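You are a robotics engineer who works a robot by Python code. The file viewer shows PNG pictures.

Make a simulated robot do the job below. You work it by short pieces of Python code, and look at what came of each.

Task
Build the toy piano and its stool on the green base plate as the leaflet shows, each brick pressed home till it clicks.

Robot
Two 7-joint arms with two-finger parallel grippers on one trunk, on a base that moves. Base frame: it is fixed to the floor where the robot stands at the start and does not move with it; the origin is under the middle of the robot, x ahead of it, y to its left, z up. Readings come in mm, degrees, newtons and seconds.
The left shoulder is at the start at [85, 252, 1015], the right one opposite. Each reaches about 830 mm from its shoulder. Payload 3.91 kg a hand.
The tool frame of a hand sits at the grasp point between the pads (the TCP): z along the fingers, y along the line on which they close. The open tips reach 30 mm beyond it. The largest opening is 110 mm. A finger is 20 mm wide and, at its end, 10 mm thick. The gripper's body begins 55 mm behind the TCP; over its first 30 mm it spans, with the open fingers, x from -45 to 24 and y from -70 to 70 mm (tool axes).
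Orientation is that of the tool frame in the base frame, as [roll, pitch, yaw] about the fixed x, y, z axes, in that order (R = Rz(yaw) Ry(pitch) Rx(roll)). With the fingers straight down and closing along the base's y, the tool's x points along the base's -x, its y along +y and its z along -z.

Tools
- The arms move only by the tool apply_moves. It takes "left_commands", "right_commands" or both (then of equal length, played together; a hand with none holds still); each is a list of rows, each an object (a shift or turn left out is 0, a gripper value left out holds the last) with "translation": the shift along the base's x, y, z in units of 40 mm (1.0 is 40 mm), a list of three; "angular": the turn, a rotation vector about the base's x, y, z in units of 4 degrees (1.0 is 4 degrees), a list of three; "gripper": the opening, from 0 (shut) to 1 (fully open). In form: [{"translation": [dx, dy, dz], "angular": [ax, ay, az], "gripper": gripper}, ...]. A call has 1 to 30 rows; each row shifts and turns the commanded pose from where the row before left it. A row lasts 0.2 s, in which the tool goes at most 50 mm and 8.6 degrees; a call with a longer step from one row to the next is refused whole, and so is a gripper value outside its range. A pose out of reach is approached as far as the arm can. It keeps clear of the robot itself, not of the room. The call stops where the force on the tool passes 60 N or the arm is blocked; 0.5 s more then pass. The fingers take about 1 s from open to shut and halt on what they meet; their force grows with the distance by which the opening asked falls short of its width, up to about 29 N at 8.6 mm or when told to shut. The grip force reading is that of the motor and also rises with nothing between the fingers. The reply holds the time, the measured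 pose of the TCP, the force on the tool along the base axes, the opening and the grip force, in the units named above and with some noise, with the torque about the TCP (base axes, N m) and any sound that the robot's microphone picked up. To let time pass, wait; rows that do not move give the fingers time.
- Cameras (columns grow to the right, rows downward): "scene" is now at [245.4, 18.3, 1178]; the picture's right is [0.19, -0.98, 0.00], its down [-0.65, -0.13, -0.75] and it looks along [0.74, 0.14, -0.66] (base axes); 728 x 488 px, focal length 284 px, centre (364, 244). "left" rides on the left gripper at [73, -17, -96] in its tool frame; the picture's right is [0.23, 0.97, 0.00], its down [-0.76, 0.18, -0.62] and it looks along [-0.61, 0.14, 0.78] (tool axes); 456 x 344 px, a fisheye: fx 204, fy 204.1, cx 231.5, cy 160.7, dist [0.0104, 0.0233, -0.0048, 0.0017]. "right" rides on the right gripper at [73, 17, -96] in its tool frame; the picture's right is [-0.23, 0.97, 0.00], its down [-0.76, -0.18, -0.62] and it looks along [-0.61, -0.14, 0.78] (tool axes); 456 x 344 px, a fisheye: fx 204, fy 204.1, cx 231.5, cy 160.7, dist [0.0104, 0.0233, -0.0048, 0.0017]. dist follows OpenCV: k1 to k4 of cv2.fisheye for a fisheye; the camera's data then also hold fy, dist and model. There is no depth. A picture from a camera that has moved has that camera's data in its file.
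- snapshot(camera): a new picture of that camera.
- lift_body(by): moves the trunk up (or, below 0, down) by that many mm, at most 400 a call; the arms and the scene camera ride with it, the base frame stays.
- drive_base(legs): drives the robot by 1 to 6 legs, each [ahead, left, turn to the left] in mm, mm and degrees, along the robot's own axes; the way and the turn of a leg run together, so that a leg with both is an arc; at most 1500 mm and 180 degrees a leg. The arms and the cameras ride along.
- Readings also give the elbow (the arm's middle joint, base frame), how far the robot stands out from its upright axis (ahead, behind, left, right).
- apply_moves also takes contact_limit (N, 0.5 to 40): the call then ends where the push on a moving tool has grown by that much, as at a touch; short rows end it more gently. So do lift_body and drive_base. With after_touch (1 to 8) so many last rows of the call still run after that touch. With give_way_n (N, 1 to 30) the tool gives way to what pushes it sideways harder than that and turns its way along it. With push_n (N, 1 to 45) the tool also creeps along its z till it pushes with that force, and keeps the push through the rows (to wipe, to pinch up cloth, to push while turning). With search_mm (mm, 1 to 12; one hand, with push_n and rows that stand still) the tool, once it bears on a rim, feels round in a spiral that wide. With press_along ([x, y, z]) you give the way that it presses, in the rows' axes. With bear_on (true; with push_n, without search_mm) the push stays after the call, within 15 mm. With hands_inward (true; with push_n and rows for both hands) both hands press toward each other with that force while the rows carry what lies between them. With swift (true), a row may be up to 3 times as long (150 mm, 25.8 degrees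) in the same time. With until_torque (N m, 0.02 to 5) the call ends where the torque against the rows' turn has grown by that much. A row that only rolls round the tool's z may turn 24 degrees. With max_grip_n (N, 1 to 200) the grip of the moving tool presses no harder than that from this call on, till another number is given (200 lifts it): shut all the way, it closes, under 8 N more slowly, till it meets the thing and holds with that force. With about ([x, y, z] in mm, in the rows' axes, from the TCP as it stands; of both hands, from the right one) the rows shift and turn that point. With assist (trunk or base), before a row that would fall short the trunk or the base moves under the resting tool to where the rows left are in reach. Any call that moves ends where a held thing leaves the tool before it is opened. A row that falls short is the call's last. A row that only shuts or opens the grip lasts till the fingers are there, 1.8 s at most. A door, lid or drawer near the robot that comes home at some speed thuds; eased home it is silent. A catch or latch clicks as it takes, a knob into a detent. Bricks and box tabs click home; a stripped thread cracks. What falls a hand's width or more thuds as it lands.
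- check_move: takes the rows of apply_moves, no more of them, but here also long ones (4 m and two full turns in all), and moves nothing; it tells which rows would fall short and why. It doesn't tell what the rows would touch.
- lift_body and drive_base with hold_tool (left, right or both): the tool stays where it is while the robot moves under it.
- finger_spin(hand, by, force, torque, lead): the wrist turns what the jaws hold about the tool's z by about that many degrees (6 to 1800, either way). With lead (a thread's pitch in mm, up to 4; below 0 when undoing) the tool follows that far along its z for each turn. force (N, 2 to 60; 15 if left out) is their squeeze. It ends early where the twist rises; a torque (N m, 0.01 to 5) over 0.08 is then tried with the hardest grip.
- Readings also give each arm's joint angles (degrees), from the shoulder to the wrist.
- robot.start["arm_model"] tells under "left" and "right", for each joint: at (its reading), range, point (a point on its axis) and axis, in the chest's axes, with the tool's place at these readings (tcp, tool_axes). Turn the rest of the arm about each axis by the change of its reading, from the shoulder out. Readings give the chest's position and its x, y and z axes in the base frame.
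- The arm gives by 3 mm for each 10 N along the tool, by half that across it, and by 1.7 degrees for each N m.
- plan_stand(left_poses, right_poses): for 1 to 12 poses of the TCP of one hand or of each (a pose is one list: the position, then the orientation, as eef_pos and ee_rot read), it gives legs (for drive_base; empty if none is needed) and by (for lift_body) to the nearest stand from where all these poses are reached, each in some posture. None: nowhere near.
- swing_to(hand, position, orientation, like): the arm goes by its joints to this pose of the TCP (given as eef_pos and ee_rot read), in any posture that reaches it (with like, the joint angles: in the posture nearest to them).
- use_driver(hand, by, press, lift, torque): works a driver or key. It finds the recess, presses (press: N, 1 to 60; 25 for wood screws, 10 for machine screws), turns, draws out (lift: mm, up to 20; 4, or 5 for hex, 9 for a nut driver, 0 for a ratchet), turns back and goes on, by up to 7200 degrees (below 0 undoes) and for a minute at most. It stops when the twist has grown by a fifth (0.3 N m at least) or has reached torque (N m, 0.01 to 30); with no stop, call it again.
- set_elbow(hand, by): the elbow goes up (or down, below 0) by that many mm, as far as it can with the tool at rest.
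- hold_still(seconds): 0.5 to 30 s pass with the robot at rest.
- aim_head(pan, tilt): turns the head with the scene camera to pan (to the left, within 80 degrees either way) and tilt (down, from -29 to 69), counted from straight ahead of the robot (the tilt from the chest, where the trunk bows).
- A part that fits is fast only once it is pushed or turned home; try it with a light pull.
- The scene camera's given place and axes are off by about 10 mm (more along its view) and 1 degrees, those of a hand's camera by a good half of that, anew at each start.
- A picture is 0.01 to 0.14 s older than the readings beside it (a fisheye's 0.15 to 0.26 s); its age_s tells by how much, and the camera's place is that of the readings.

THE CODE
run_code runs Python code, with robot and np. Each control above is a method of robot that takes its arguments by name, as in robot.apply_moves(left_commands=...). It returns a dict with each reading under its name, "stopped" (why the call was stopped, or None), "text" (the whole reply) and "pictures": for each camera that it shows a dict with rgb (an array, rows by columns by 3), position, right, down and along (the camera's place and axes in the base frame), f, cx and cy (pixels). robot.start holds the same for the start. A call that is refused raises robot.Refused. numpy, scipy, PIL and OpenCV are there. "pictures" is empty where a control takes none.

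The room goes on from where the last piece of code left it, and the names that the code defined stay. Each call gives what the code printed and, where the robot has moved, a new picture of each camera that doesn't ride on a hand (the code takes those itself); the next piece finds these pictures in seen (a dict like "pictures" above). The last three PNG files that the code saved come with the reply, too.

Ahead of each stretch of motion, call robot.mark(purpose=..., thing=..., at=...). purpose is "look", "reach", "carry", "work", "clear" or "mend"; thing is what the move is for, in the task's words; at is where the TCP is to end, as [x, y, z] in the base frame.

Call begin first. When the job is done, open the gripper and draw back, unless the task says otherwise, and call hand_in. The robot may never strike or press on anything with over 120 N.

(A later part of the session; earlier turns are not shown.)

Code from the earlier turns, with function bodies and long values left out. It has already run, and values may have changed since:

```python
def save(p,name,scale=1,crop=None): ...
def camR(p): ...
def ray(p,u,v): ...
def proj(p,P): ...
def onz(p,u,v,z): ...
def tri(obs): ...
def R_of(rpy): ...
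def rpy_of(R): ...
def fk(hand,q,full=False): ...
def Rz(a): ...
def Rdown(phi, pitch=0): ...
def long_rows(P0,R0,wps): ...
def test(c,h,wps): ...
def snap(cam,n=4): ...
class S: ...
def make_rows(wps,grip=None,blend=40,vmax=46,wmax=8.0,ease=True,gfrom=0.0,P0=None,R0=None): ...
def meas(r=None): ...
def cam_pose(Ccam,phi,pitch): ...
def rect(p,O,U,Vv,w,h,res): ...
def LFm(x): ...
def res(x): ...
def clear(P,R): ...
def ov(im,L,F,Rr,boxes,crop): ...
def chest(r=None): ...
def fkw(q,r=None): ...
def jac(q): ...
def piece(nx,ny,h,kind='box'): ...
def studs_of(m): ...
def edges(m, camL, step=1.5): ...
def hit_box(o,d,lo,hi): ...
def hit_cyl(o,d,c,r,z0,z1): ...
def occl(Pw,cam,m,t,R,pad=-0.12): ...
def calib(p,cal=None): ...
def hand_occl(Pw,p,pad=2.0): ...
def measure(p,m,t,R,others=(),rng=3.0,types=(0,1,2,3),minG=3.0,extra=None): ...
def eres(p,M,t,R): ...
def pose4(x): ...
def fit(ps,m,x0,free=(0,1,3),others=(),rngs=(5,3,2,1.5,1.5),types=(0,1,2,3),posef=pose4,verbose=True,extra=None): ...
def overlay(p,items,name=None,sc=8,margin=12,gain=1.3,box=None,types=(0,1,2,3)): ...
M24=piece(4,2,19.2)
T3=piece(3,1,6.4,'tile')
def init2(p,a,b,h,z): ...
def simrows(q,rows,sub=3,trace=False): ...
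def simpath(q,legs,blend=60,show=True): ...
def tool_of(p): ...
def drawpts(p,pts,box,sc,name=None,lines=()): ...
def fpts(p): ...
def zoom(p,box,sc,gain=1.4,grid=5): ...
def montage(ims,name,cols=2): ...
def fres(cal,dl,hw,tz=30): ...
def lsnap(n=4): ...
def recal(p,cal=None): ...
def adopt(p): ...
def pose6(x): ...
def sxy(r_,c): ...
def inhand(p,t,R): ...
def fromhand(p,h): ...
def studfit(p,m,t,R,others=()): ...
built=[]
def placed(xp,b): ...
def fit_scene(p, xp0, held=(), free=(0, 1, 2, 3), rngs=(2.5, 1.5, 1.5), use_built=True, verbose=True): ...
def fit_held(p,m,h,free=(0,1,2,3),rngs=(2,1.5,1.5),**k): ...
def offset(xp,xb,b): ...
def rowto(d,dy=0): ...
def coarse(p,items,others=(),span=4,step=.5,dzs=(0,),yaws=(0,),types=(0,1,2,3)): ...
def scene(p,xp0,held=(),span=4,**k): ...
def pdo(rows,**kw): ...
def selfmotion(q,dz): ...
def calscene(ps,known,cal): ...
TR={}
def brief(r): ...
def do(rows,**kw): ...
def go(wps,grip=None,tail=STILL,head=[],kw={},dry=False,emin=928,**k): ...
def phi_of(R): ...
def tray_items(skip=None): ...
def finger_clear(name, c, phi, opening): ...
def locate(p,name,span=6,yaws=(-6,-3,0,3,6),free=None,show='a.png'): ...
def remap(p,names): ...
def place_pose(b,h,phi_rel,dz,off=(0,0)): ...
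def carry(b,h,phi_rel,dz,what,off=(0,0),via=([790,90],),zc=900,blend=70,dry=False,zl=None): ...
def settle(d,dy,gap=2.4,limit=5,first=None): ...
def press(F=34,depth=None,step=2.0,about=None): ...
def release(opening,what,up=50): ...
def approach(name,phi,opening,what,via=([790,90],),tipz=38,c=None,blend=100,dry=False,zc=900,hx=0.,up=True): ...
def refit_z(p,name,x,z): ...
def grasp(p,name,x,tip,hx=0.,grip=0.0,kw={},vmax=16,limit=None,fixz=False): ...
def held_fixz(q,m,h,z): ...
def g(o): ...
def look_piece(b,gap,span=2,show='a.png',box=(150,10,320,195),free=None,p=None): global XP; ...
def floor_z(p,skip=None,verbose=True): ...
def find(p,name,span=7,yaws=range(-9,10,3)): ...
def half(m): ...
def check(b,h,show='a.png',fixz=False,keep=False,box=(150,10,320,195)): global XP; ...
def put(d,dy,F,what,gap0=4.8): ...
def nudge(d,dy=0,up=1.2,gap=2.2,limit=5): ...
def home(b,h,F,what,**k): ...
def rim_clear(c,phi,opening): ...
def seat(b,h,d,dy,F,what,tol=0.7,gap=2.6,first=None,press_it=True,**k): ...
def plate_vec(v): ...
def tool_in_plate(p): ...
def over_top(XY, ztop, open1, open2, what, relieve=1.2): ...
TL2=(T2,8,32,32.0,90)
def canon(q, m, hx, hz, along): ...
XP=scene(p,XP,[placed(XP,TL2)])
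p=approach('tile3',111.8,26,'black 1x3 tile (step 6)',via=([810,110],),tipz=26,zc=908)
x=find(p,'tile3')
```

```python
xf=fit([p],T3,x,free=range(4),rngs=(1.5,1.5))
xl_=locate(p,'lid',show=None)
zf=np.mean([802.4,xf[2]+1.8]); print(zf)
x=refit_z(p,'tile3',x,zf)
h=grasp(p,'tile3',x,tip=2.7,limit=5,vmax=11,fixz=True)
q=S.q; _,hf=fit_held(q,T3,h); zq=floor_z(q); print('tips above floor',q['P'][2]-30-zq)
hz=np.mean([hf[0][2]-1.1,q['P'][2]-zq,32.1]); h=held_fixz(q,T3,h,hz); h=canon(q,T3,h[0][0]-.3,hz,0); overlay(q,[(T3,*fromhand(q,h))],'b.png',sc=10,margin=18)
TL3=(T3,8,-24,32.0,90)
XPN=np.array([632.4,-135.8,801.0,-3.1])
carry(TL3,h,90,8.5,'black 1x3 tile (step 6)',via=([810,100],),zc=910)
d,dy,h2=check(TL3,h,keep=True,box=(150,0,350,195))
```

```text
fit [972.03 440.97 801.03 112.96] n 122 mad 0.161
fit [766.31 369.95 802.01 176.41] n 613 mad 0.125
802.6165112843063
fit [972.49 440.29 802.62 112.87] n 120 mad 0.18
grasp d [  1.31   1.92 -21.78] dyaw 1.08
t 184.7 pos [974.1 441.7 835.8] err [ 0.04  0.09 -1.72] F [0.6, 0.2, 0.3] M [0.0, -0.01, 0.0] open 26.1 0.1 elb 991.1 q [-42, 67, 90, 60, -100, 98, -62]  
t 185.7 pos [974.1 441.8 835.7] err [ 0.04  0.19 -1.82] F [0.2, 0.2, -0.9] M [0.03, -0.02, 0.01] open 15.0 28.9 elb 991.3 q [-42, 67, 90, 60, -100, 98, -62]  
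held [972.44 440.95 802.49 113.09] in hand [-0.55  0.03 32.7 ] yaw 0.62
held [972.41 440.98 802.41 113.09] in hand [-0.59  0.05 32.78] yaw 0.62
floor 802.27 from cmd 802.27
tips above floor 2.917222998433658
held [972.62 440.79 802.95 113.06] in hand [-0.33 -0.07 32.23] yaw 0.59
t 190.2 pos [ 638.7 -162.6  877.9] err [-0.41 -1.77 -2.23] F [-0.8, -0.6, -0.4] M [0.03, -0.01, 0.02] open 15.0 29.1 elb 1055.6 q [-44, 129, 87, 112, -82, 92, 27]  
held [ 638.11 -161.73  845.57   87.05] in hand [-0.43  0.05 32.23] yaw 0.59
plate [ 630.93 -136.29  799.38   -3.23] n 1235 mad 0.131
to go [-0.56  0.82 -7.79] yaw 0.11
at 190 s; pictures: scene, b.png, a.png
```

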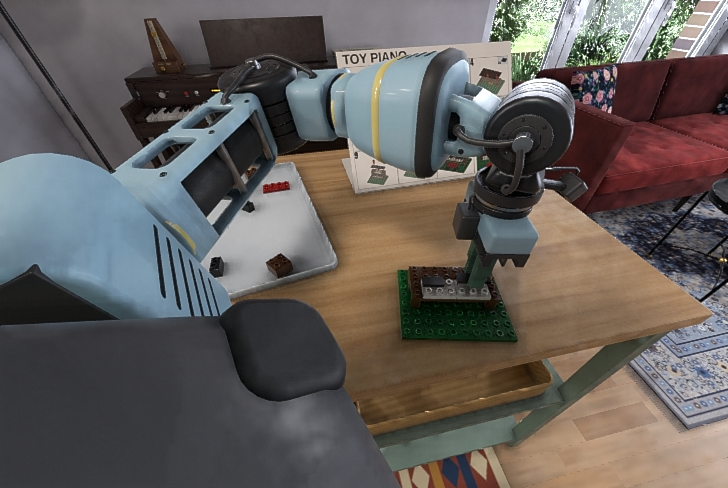

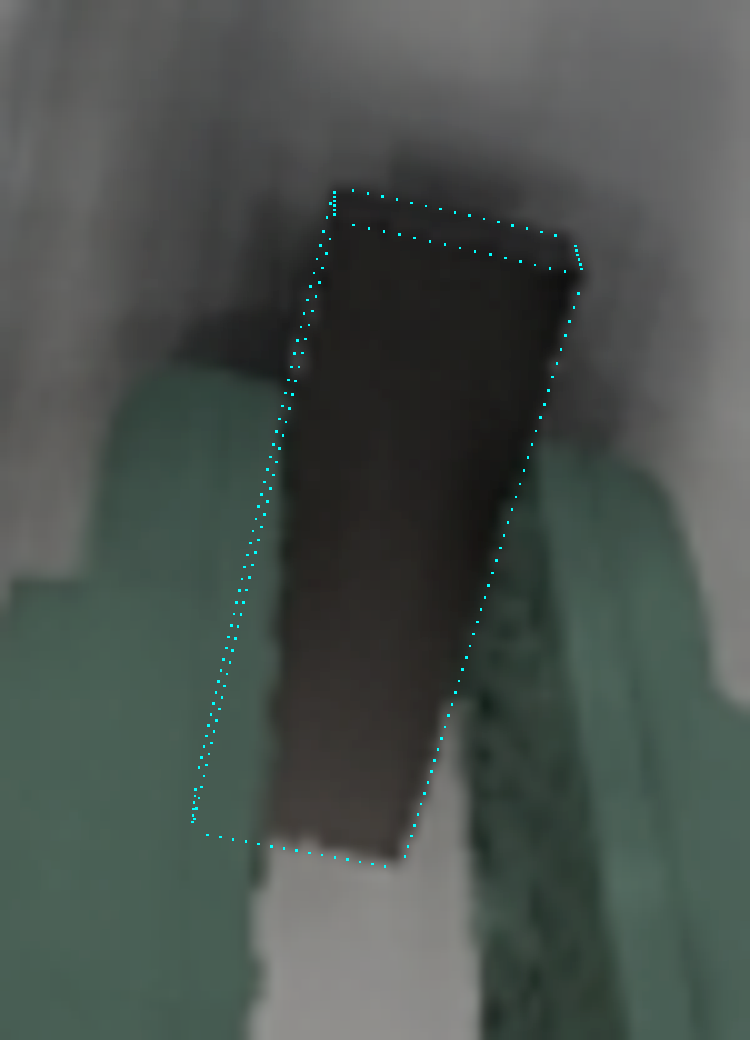

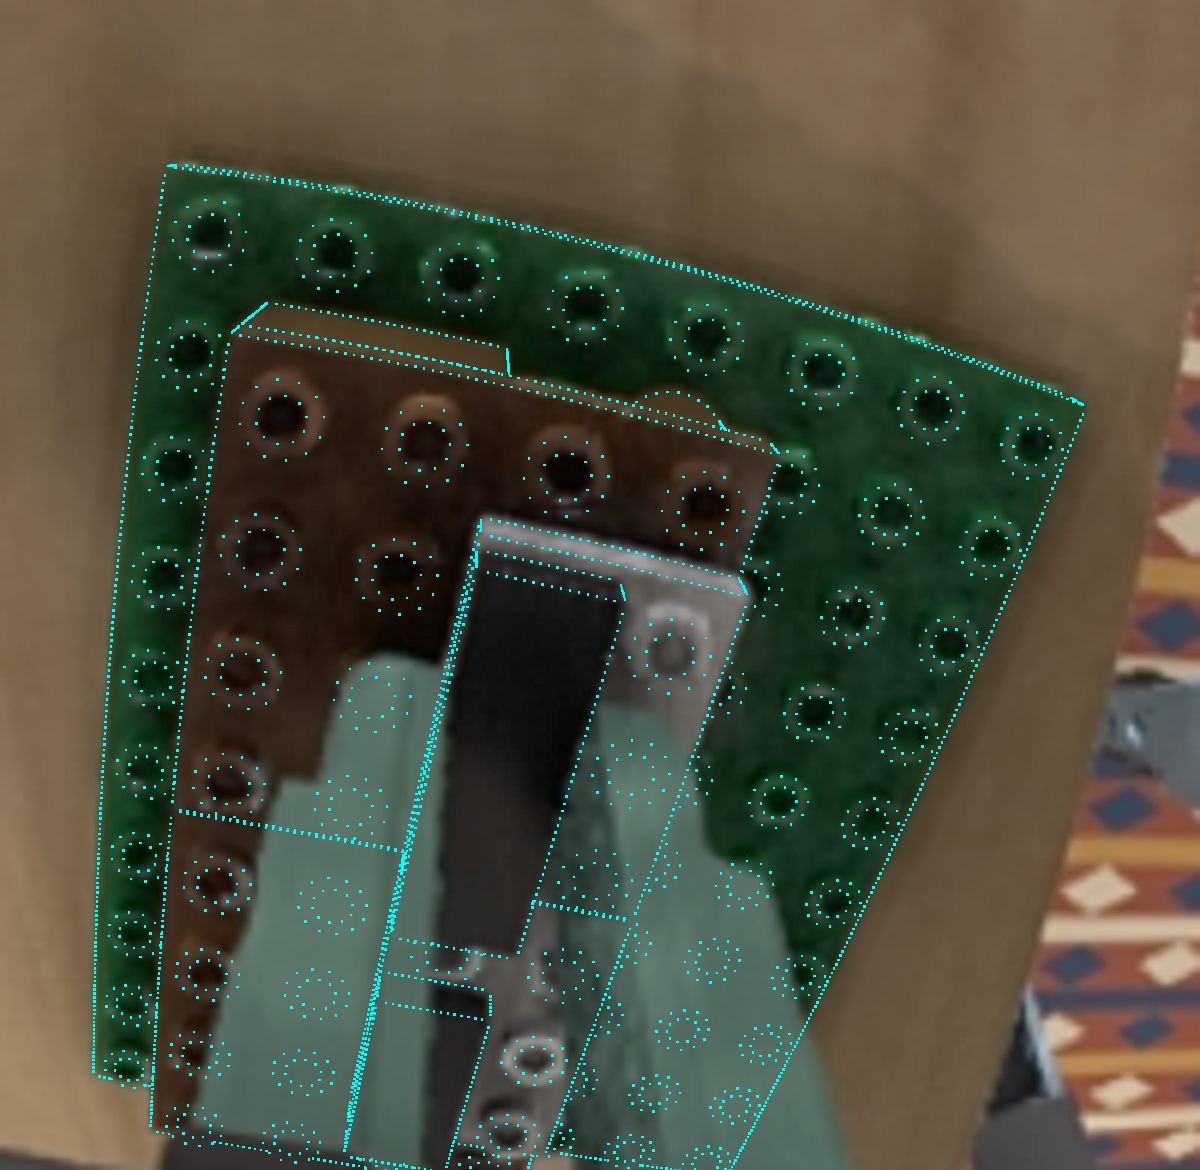

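```python
q=S.q; h=canon(q,T3,-0.15,32.23,0); t,R=fromhand(q,h); d,dy=offset(XP,np.r_[t,rpy_of(R)[2]],TL3)
d,dy,h=seat(TL3,h,d,dy,0,'',gap=1.8,press_it=False,keep=True,tol=0.6)
if (np.hypot(d[0],d[1])<0.7 and -d[2]<4.0) or -d[2]<3.0:
    over_top((8,-24),32+6.4+3.0,22,0,'black 1x3 tile (step 6)')
    d=look_piece(TL3,3.0,box=(170,60,320,195))
```

```text
to go [-0.53  1.3  -7.8 ] yaw 0.11
t 191.8 pos [ 639.  -160.4  873.2] err [ 0.42 -0.87 -0.94] F [0.0, -0.5, 2.6] M [0.02, 0.03, -0.03] open 15.0 29.0 elb 1046.8 q [-45, 129, 88, 113, -83, 92, 27]  
held [ 636.13 -159.54  841.49   86.96] in hand [-0.26  0.06 32.23] yaw 0.5
plate [ 629.6  -135.21  800.4    -3.32] n 1236 mad 0.137
to go [ 0.06  0.03 -2.69] yaw 0.02
NOT PRESSED
tips at [  7.88 -24.08  36.92] move [0.13 0.07 0.  ] 7.678047065557962
t 194.3 pos [ 638.1 -160.3  881.6] err [-0.61 -0.84 -1.41] F [0.2, 1.0, 0.1] M [0.01, 0.01, 0.05] open 0.0 22.7 elb 1049.4 q [-44, 129, 88, 113, -82, 93, 27]  
plate [ 631.16 -135.92  799.24   -3.29] n 1389 mad 0.128
to go [ 0.35 -0.99 -1.11] yaw 0.27
gap if centred 3.35
tips over plate top 45.61 tool in plate [  7.78 -24.03]
at 194 s; pictures: scene, a.png
```

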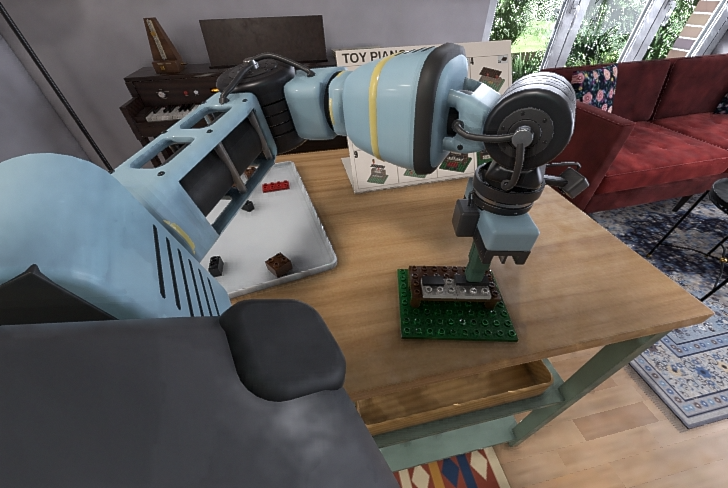

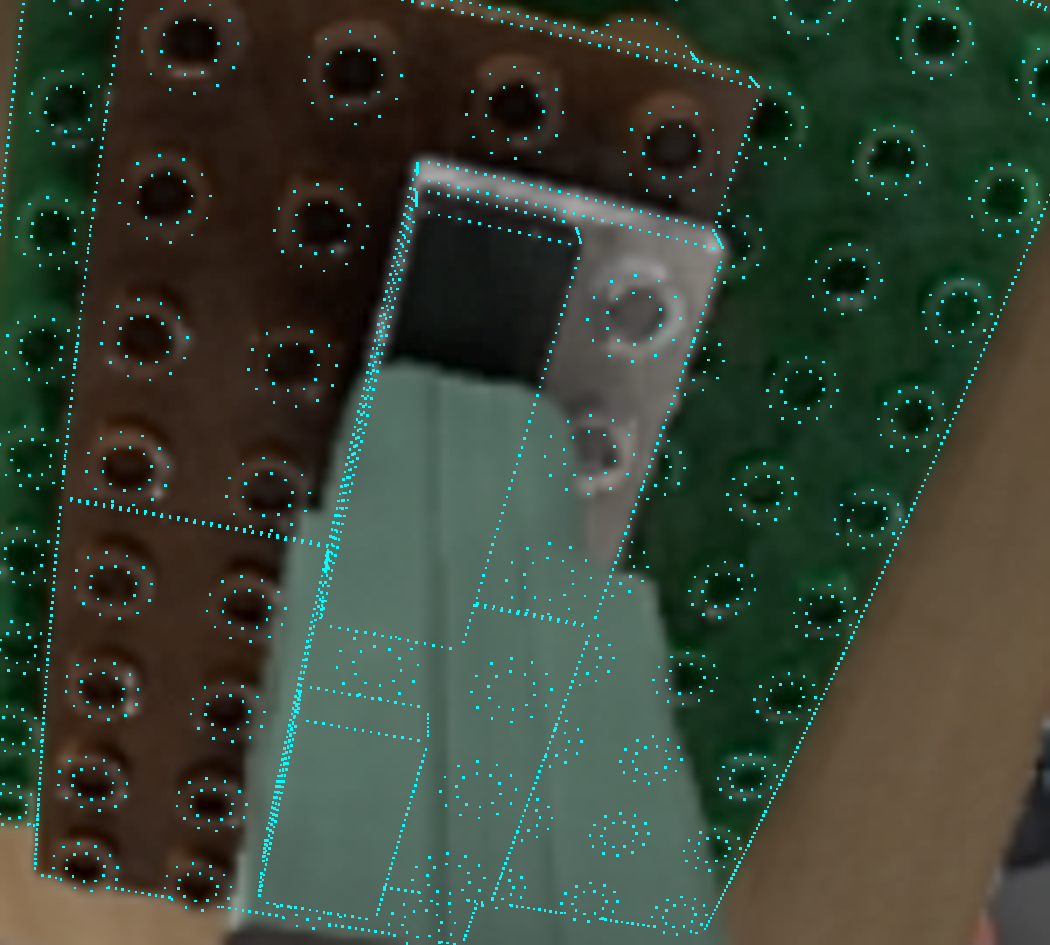

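```python
r=press(17,depth=22,step=1.8)
p=lsnap(4); S.q=p; XP=scene(p,XP,[placed(XP,TL3)]); print('tips',tool_in_plate(p))
for n in('br24d','br24a','wbrick','br22a','br22b','lid','candle','blk_a','blk_b','red'): print(n,TR[n])
```

```text
t 196.8 pos [ 639.  -160.7  875.3] err [ 0.29 -1.24  0.  ] F [1.3, -0.7, 3.4] M [0.04, -0.03, 0.05] open 0.0 22.8 elb 1051.2 q [-44, 129, 87, 113, -83, 92, 27] HEARD click STOP stopped in row 10 (left hand): the force on the tool changed by as much as was asked; the 
plate [ 629.91 -135.27  798.5    -3.22] n 1345 mad 0.138
tips [  9.16 -24.42  38.21]
br24d [960.93 300.26 803.3   68.77]
br24a [720.93 461.51 803.3   31.61]
wbrick [626.23 392.86 803.3   52.27]
br22a [ 707.48  143.59  803.3  -134.03]
br22b [1032.17  278.81  803.3    33.51]
lid [759.62 372.02 803.3  175.59]
candle [591.18 475.94 803.3    0.  ]
blk_a [707.08 251.89 803.3   14.71]
blk_b [893.62 255.63 803.3   55.13]
red [979.97 206.67 803.3  104.17]
at 197 s; pictures: scene
```

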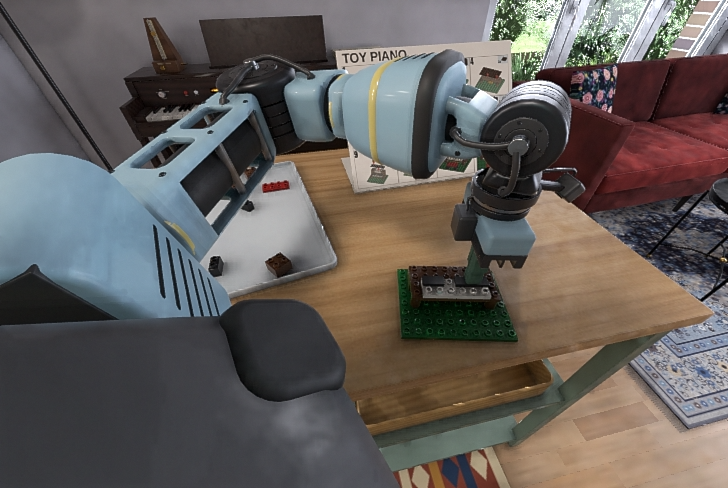

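```python
built.append(TL3)
approach('br24a',121.6,80,'third brown 2x4 brick (step 7)',via=([770,100],[770,350]),tipz=40,zc=910,dry=True)
```

```text
clear [(30.0, 'wbrick'), (36.5, 'lid')]
17 every row is in reach elbow min 943.0 [-40.  25. 103. 117. -94. 113. -41. 442. 520. 943.   0.]
at 197 s; pictures: scene
```

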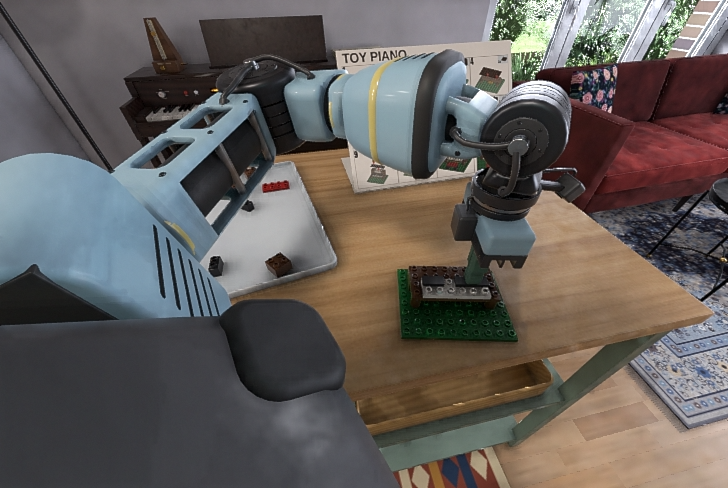

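```python
robot.mark(purpose='clear',thing='black 1x3 tile (step 6)',at=[639,-160,910])
p=approach('br24a',121.6,80,'third brown 2x4 brick (step 7)',via=([770,100],[770,350]),tipz=40,zc=910)
x=find(p,'br24a')
```

```text
clear [(30.0, 'wbrick'), (36.5, 'lid')]
t 200.7 pos [718.3 461.6 870.8] err [-2.63  0.09 -2.5 ] F [-0.7, -0.8, 0.3] M [0.03, -0.02, 0.01] open 79.8 0.2 elb 988.2 q [-50, 23, 101, 116, -88, 104, -41]  
   wbrick [629.25 393.74 802.03  52.85] 349 0.23
   br24a [722.4  461.58 801.75  31.56] 345 0.17
floor 801.78 from cmd 801.41
fit [722.41 461.57 801.78  31.56] n 345 mad 0.089
at 201 s; pictures: scene, a.png, b.png
```

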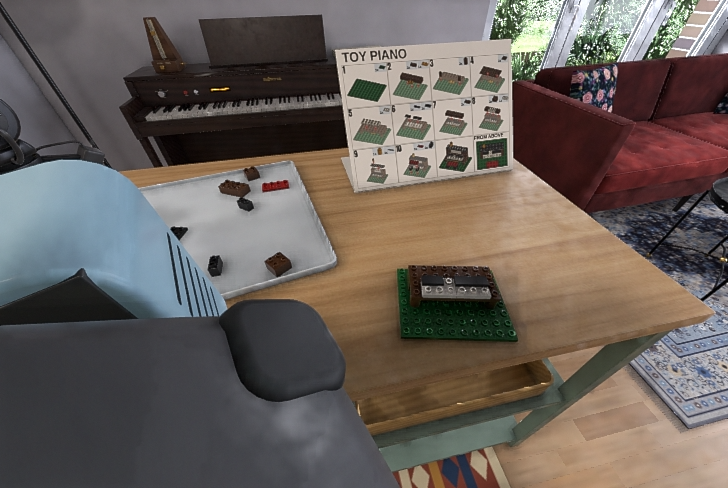

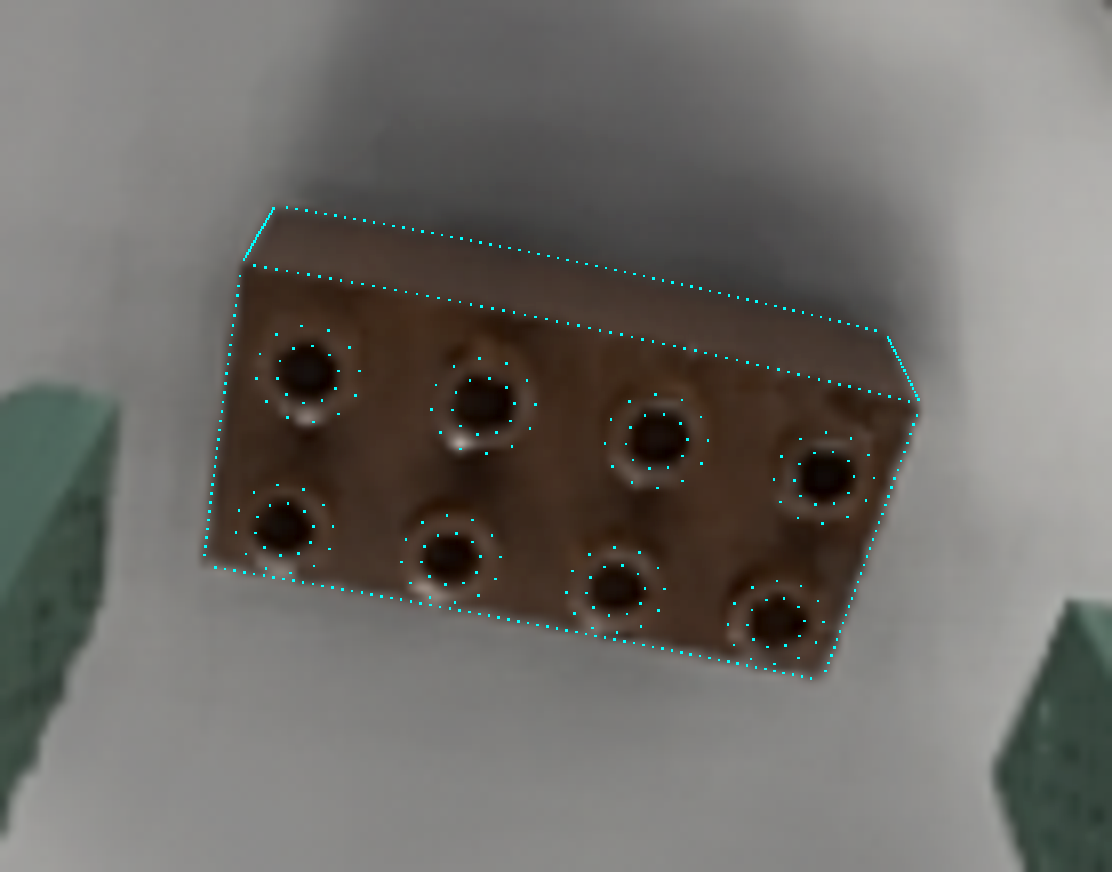

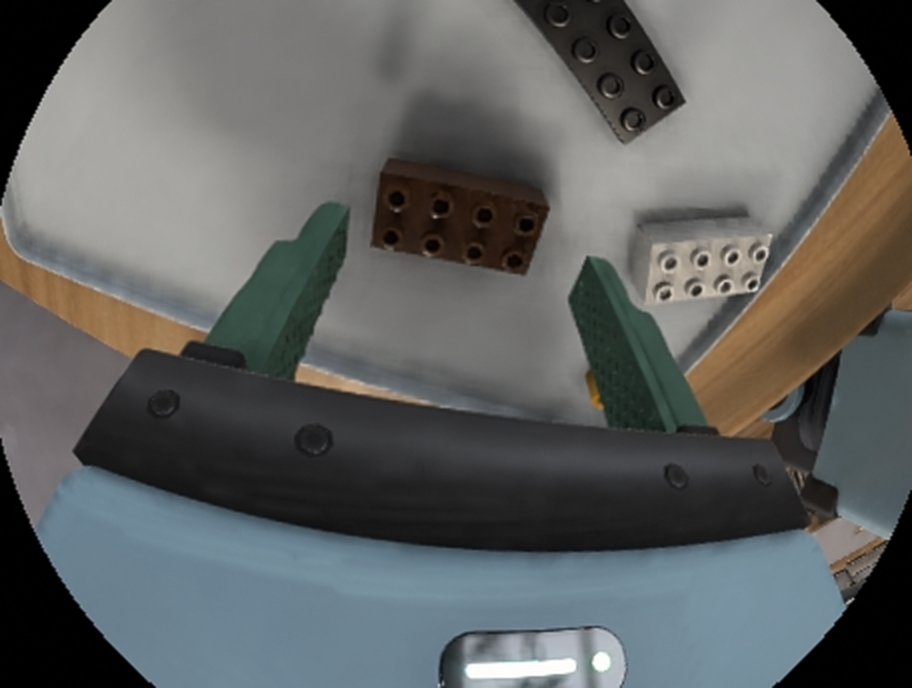

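```python
h=grasp(p,'br24a',x,tip=8.0)
B1=(M24,32,32,25.6,90)
XPN=np.array([632.4,-135.8,801.0,-3.2])
carry(B1,h,0,8.5,'third brown 2x4 brick (step 7)',via=([770,350],[770,100]),zc=912,off=(3.2,0))
d,dy,h=check(B1,h,box=(150,0,350,195))
```

```text
grasp d [  2.93   1.25 -30.33] dyaw 0.5
t 202.6 pos [722.5 462.2 841.6] err [-1.36 -0.57 -1.37] F [-0.6, 0.0, 0.2] M [0.02, -0.01, 0.01] open 62.6 28.7 elb 980.1 q [-47, 22, 95, 117, -93, 100, -41]  
held [721.52 461.25 802.75  31.67] in hand [-0.3   0.09 37.38] yaw 89.69
t 207.1 pos [ 668.1 -106.3  877.5] err [-0.92 -0.41 -1.38] F [0.7, -0.1, 0.2] M [-0.01, 0.01, 0.04] open 62.6 28.8 elb 1043.1 q [-46, 118, 89, 119, -83, 94, -67]  
held [ 668.43 -107.27  839.79  -93.47] in hand [-0.05  0.06 37.24] yaw 89.9
plate [ 629.64 -136.45  799.02   -3.16] n 1199 mad 0.106
to go [-5.07  1.   -8.76] yaw 0.31
at 207 s; pictures: scene, a.png
```

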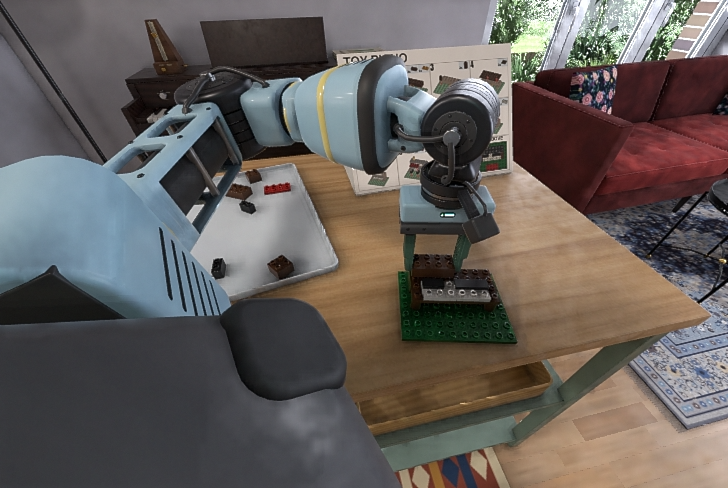

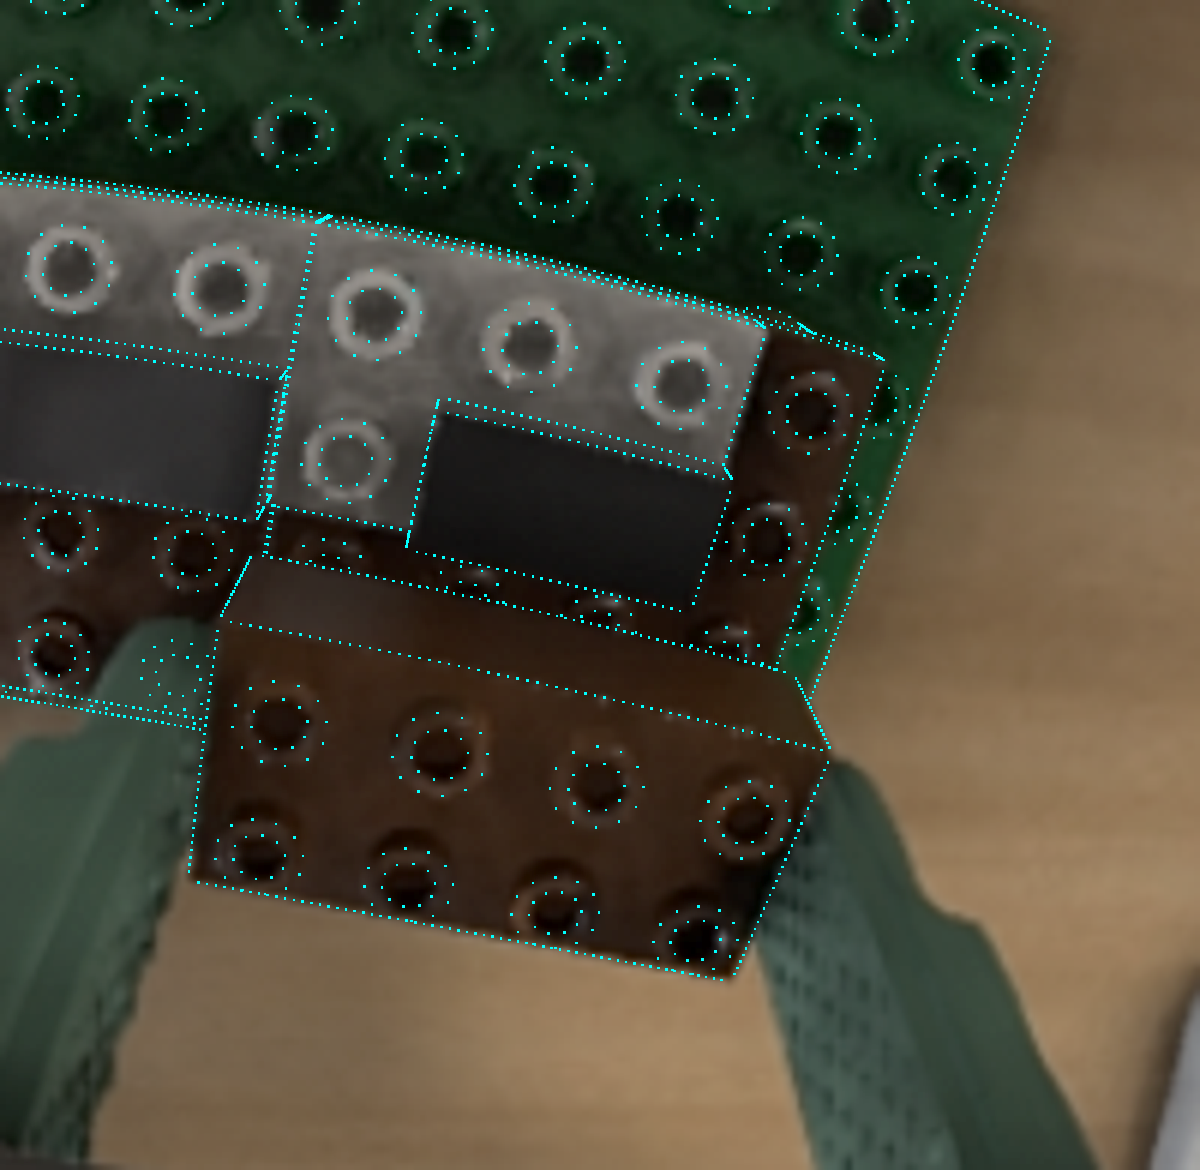

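```python
d,dy,h=seat(B1,h,d+[.3,0,0],dy,32,'third brown 2x4 brick (step 7)',first=2.8)
```

```text
t 208.7 pos [ 664.4 -105.4  872.4] err [ 0.15 -0.52 -0.32] F [1.1, -0.1, 2.7] M [0.03, -0.02, 0.04] open 62.6 29.2 elb 1042.4 q [-46, 118, 88, 120, -84, 93, -66]  
held [ 664.38 -105.76  834.44  -93.45] in hand [-0.08  0.04 37.29] yaw 89.89
plate [ 630.12 -135.77  799.42   -3.55] n 1128 mad 0.101
to go [-0.34 -0.05 -3.02] yaw -0.09
t 211.4 pos [ 664.5 -105.5  869.2] err [ 0.25 -0.62  0.  ] F [-0.6, 0.5, 4.9] M [-0.1, -0.13, 0.06] open 62.6 29.2 elb 1044.6 q [-46, 118, 87, 120, -84, 92, -66] HEARD click STOP stopped in row 11 (left hand): the force on the tool changed by as much as was asked; the 
held [ 663.47 -107.56  831.64  -93.72] in hand [ 0.27  0.01 36.44] yaw 89.71
plate [ 629.49 -137.32  799.7    -3.58] n 1138 mad 0.1
to go [-0.04  0.18  0.05] yaw 0.14
at 211 s; pictures: scene
```

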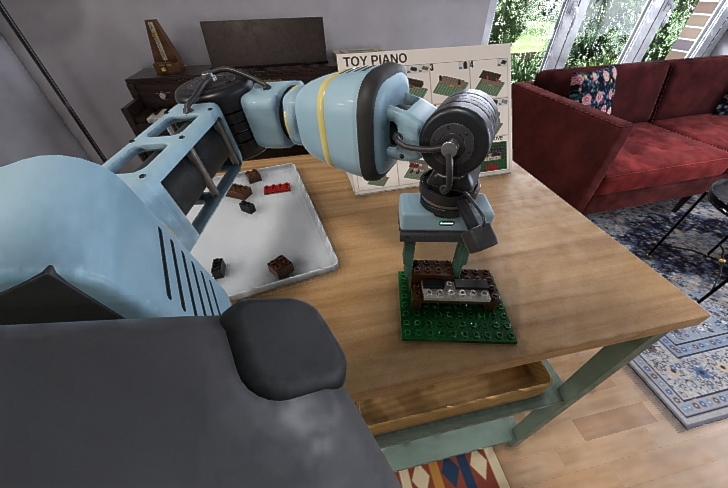

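```python
built.append(B1)
release(72,'third brown 2x4 brick (step 7)')
p=approach('br24d',68.8,48,'fourth brown 2x4 brick (step 7)',via=([820,80],),tipz=40,zc=912)
x=find(p,'br24d')
```

```text
t 212.3 pos [ 664.4 -105.4  869.2] err [ 0.15 -0.52  0.  ] F [0.4, -0.4, 0.0] M [0.0, 0.0, 0.02] open 72.5 0.1 elb 1043.4 q [-46, 118, 87, 120, -84, 92, -66]  
clear [(16.9, 'br22b'), (36.8, 'red')]
t 215.6 pos [960.9 300.6 870.6] err [-0.03  0.34 -2.7 ] F [0.1, 0.3, -0.2] M [0.01, -0.01, -0.01] open 47.6 0.1 elb 993.5 q [-39, 72, 89, 80, -98, 103, -82]  
   br24d [961.85 298.93 801.73  68.56] 382 0.2
   br22b [1033.05  278.34  800.45   33.11] 211 0.1
floor 800.9 from cmd 801.66
fit [961.83 299.22 800.9   68.46] n 383 mad 0.099
at 216 s; pictures: scene, a.png, b.png
```

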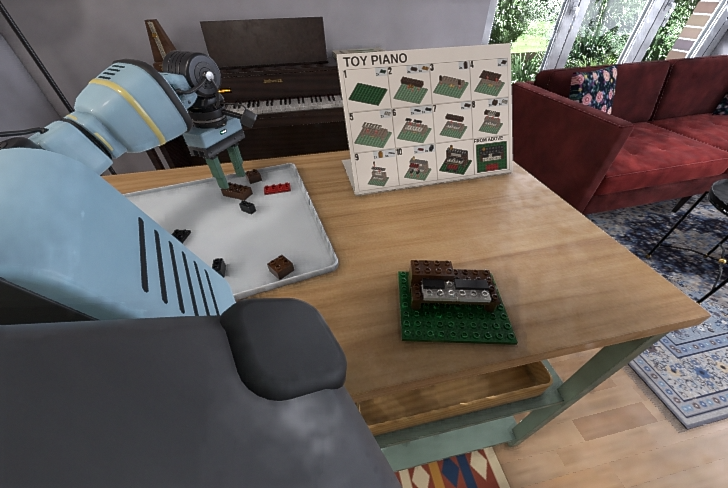

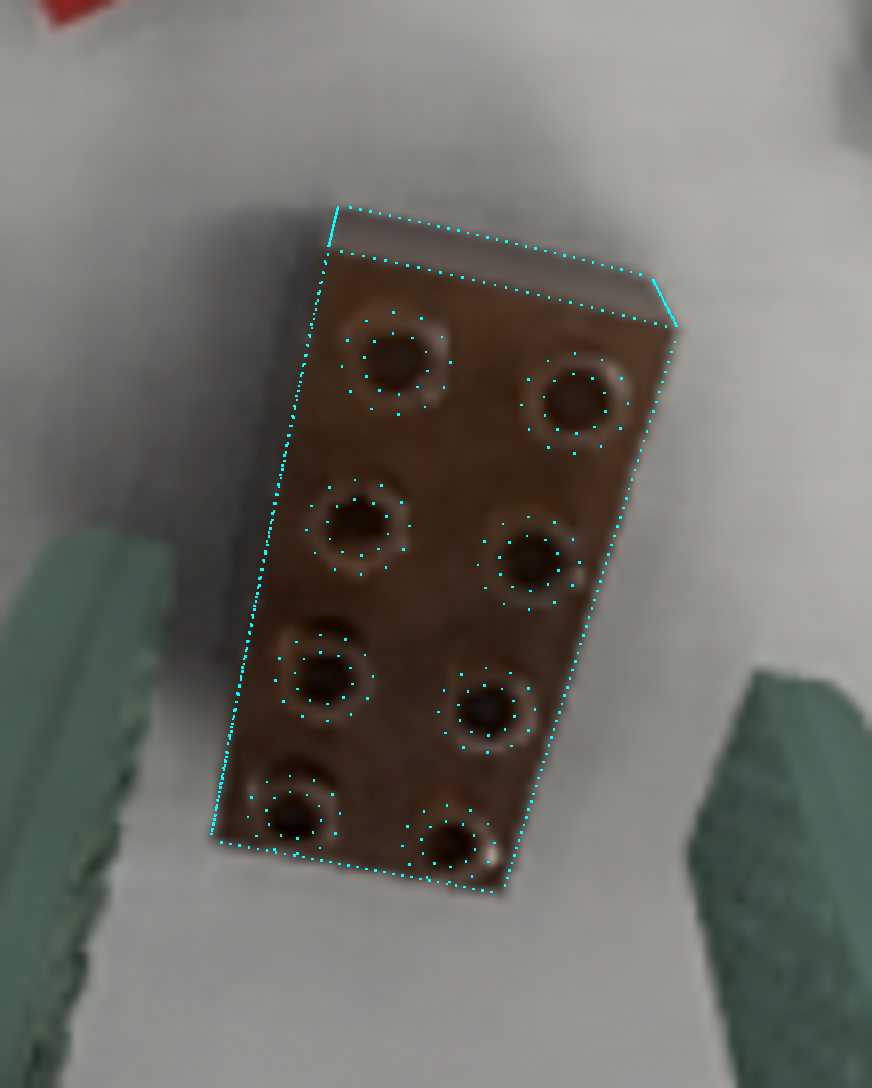

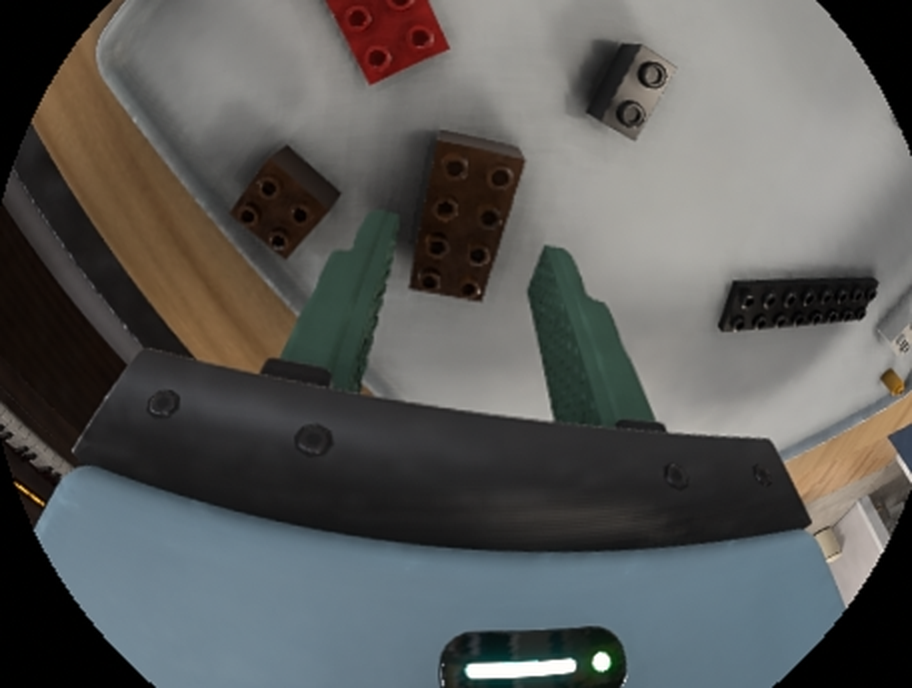

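```python
x=refit_z(p,'br24d',x,801.7)
h=grasp(p,'br24d',x,tip=14.2)
B2=(M24,32,-32,25.6,90)
XPN=np.array([631.0,-135.4,801.0,-3.5])
carry(B2,h,90,8.5,'fourth brown 2x4 brick (step 7)',via=([820,60],),zc=930,zl=915,off=(3.2,-3.2))
d,dy,h=check(B2,h,box=(150,0,350,195))
```

```text
fit [961.85 298.94 801.7   68.56] n 382 mad 0.095
grasp d [  1.48  -0.2  -24.46] dyaw 0.25
t 217.3 pos [963.2 300.5 847.9] err [ 0.79  0.44 -0.94] F [-0.4, -0.7, -0.9] M [0.01, 0.04, -0.03] open 30.3 29.0 elb 994.0 q [-39, 71, 85, 80, -97, 99, -81]  
held [962.62 299.13 802.62  68.84] in hand [-1.3   0.11 43.69] yaw -0.07
t 221.0 pos [ 662.4 -173.1  884.8] err [-1.61  0.89 -0.39] F [0.0, 0.1, 0.2] M [0.0, 0.05, 0.04] open 30.3 28.9 elb 1054.2 q [-45, 130, 87, 107, -82, 93, 21]  
held [ 662.23 -173.77  841.07   86.26] in hand [-0.81 -0.1  42.78] yaw 0.14
plate [ 629.54 -136.6   798.71   -3.53] n 957 mad 0.124
to go [ -2.72   3.26 -10.36] yaw 0.21
at 221 s; pictures: scene, a.png
```

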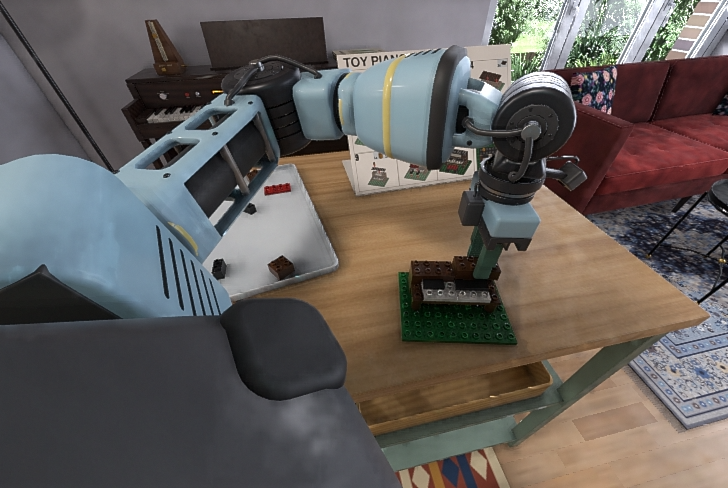

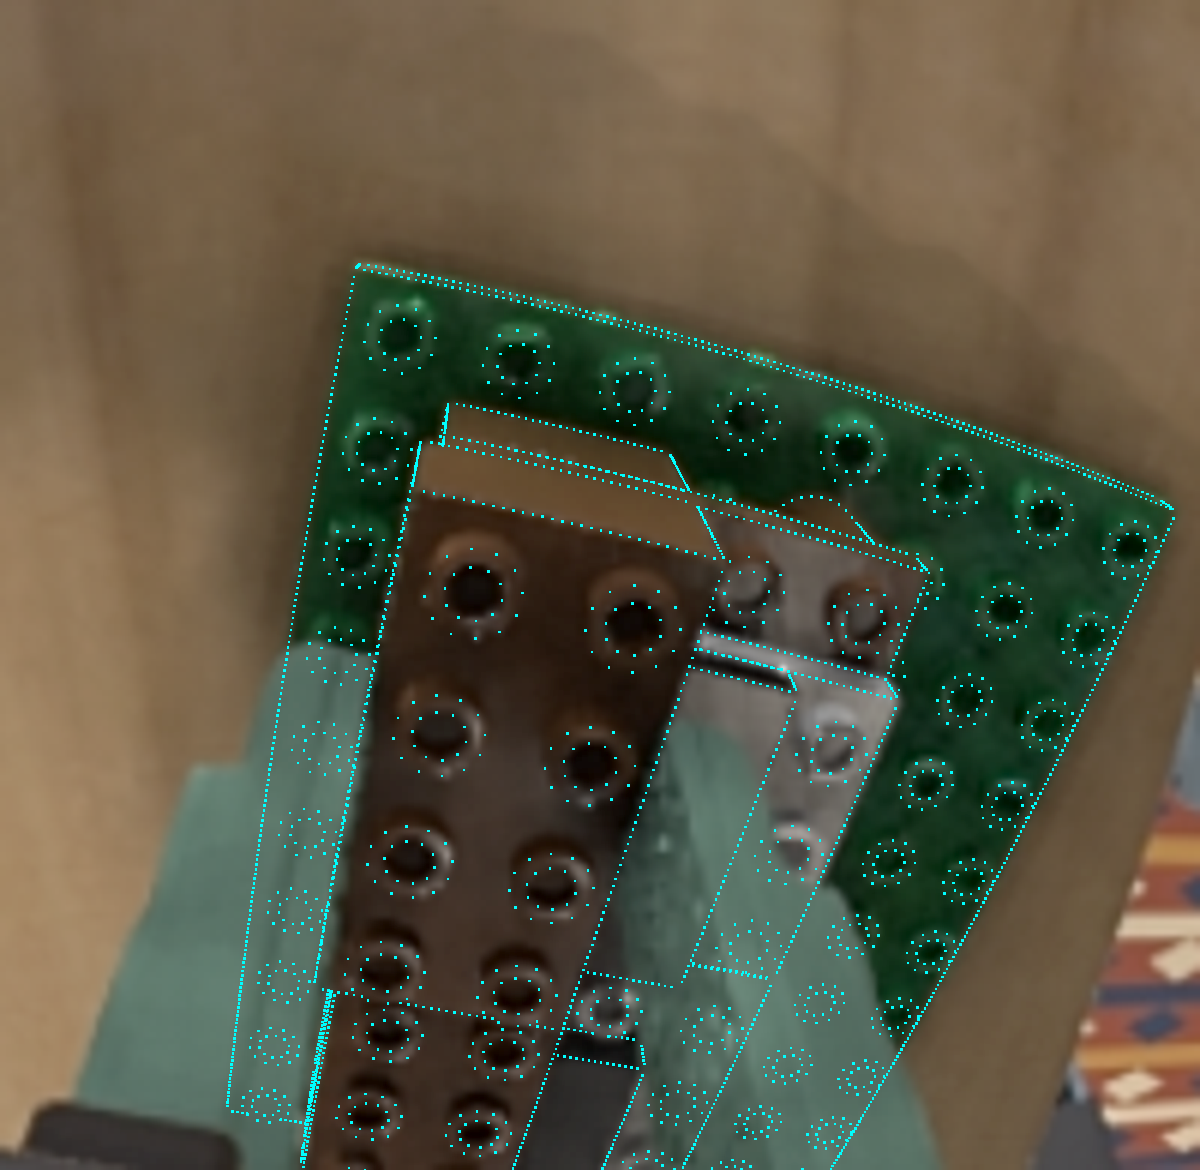

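```python
d,dy,h=seat(B2,h,d+[.15,-.1,0],dy,31,'fourth brown 2x4 brick (step 7)',first=3.5)
print(tool_in_plate(S.q))
```

```text
t 222.8 pos [ 660.1 -171.8  878.7] err [-1.34 -0.97  0.  ] F [-0.3, 0.2, 0.5] M [-0.07, -0.01, 0.0] open 30.3 29.2 elb 1050.5 q [-45, 129, 87, 108, -83, 93, 22]  STOP stopped in row 6 (left hand): the force on the tool changed by as much as was asked; the c
held [ 660.67 -170.71  835.67   86.46] in hand [-0.95 -0.13 42.82] yaw 0.33
plate [ 630.61 -136.3   799.66   -3.8 ] n 931 mad 0.117
to go [-0.26  0.37 -4.01] yaw -0.27
t 225.5 pos [ 661.3 -172.7  875.5] err [-0.14 -1.87  0.  ] F [0.1, -1.2, 2.3] M [-0.04, -0.06, 0.02] open 30.3 28.9 elb 1052.1 q [-45, 129, 86, 107, -83, 92, 22] HEARD click STOP stopped in row 11 (left hand): the force on the tool changed by as much as was asked; the 
held [ 661.06 -171.94  831.49   86.61] in hand [-0.95 -0.15 42.77] yaw 0.51
plate [ 631.05 -137.41  799.02   -3.87] n 909 mad 0.126
to go [-0.24  0.44 -0.47] yaw -0.48
[ 32.08 -33.35  38.84]
at 226 s; pictures: scene
```

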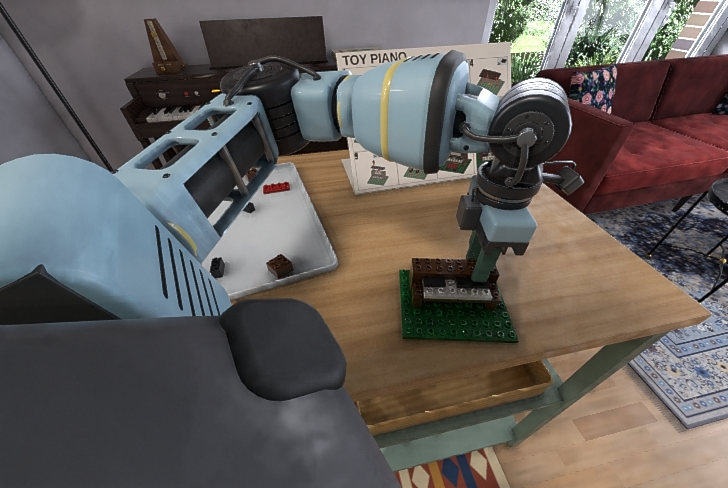

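```python
built.append(B2)
print(rim_clear(TR['br22b'],33.3,46))
approach('br22b',33.3,46,'first brown 2x2 brick (step 8)',via=([840,50],),tipz=40,zc=915,dry=True)
release(40,'fourth brown 2x4 brick (step 7)')
p=approach('br22b',33.3,46,'first brown 2x2 brick (step 8)',via=([840,50],),tipz=40,zc=915)
x=find(p,'br22b')
```

```text
11.7
clear [(51.7, 'red'), (103.7, 'blk_b')]
16 every row is in reach elbow min 1011.0 [ -41.   87.   88.   54.  -98.  100. -127.  738.  352. 1016.    0.]
t 226.1 pos [ 660.6 -172.2  873.7] err [-0.84 -1.37 -1.8 ] F [1.1, 0.2, 1.2] M [0.02, 0.02, 0.02] open 40.3 0.0 elb 1050.6 q [-45, 129, 86, 108, -83, 92, 22]  
clear [(51.7, 'red'), (103.7, 'blk_b')]
t 229.8 pos [1031.8  278.7  870.8] err [-1.25  0.36 -2.5 ] F [0.5, -0.9, 0.7] M [0.0, 0.0, -0.01] open 45.3 0.1 elb 1012.6 q [-32, 87, 79, 55, -98, 100, -127]  
   br22b [1031.18  278.42  799.7    33.53] 238 0.19
floor 800.0 from cmd 800.64
fit [1031.1   278.32  800.     33.57] n 239 mad 0.118
at 230 s; pictures: scene, a.png, b.png
```

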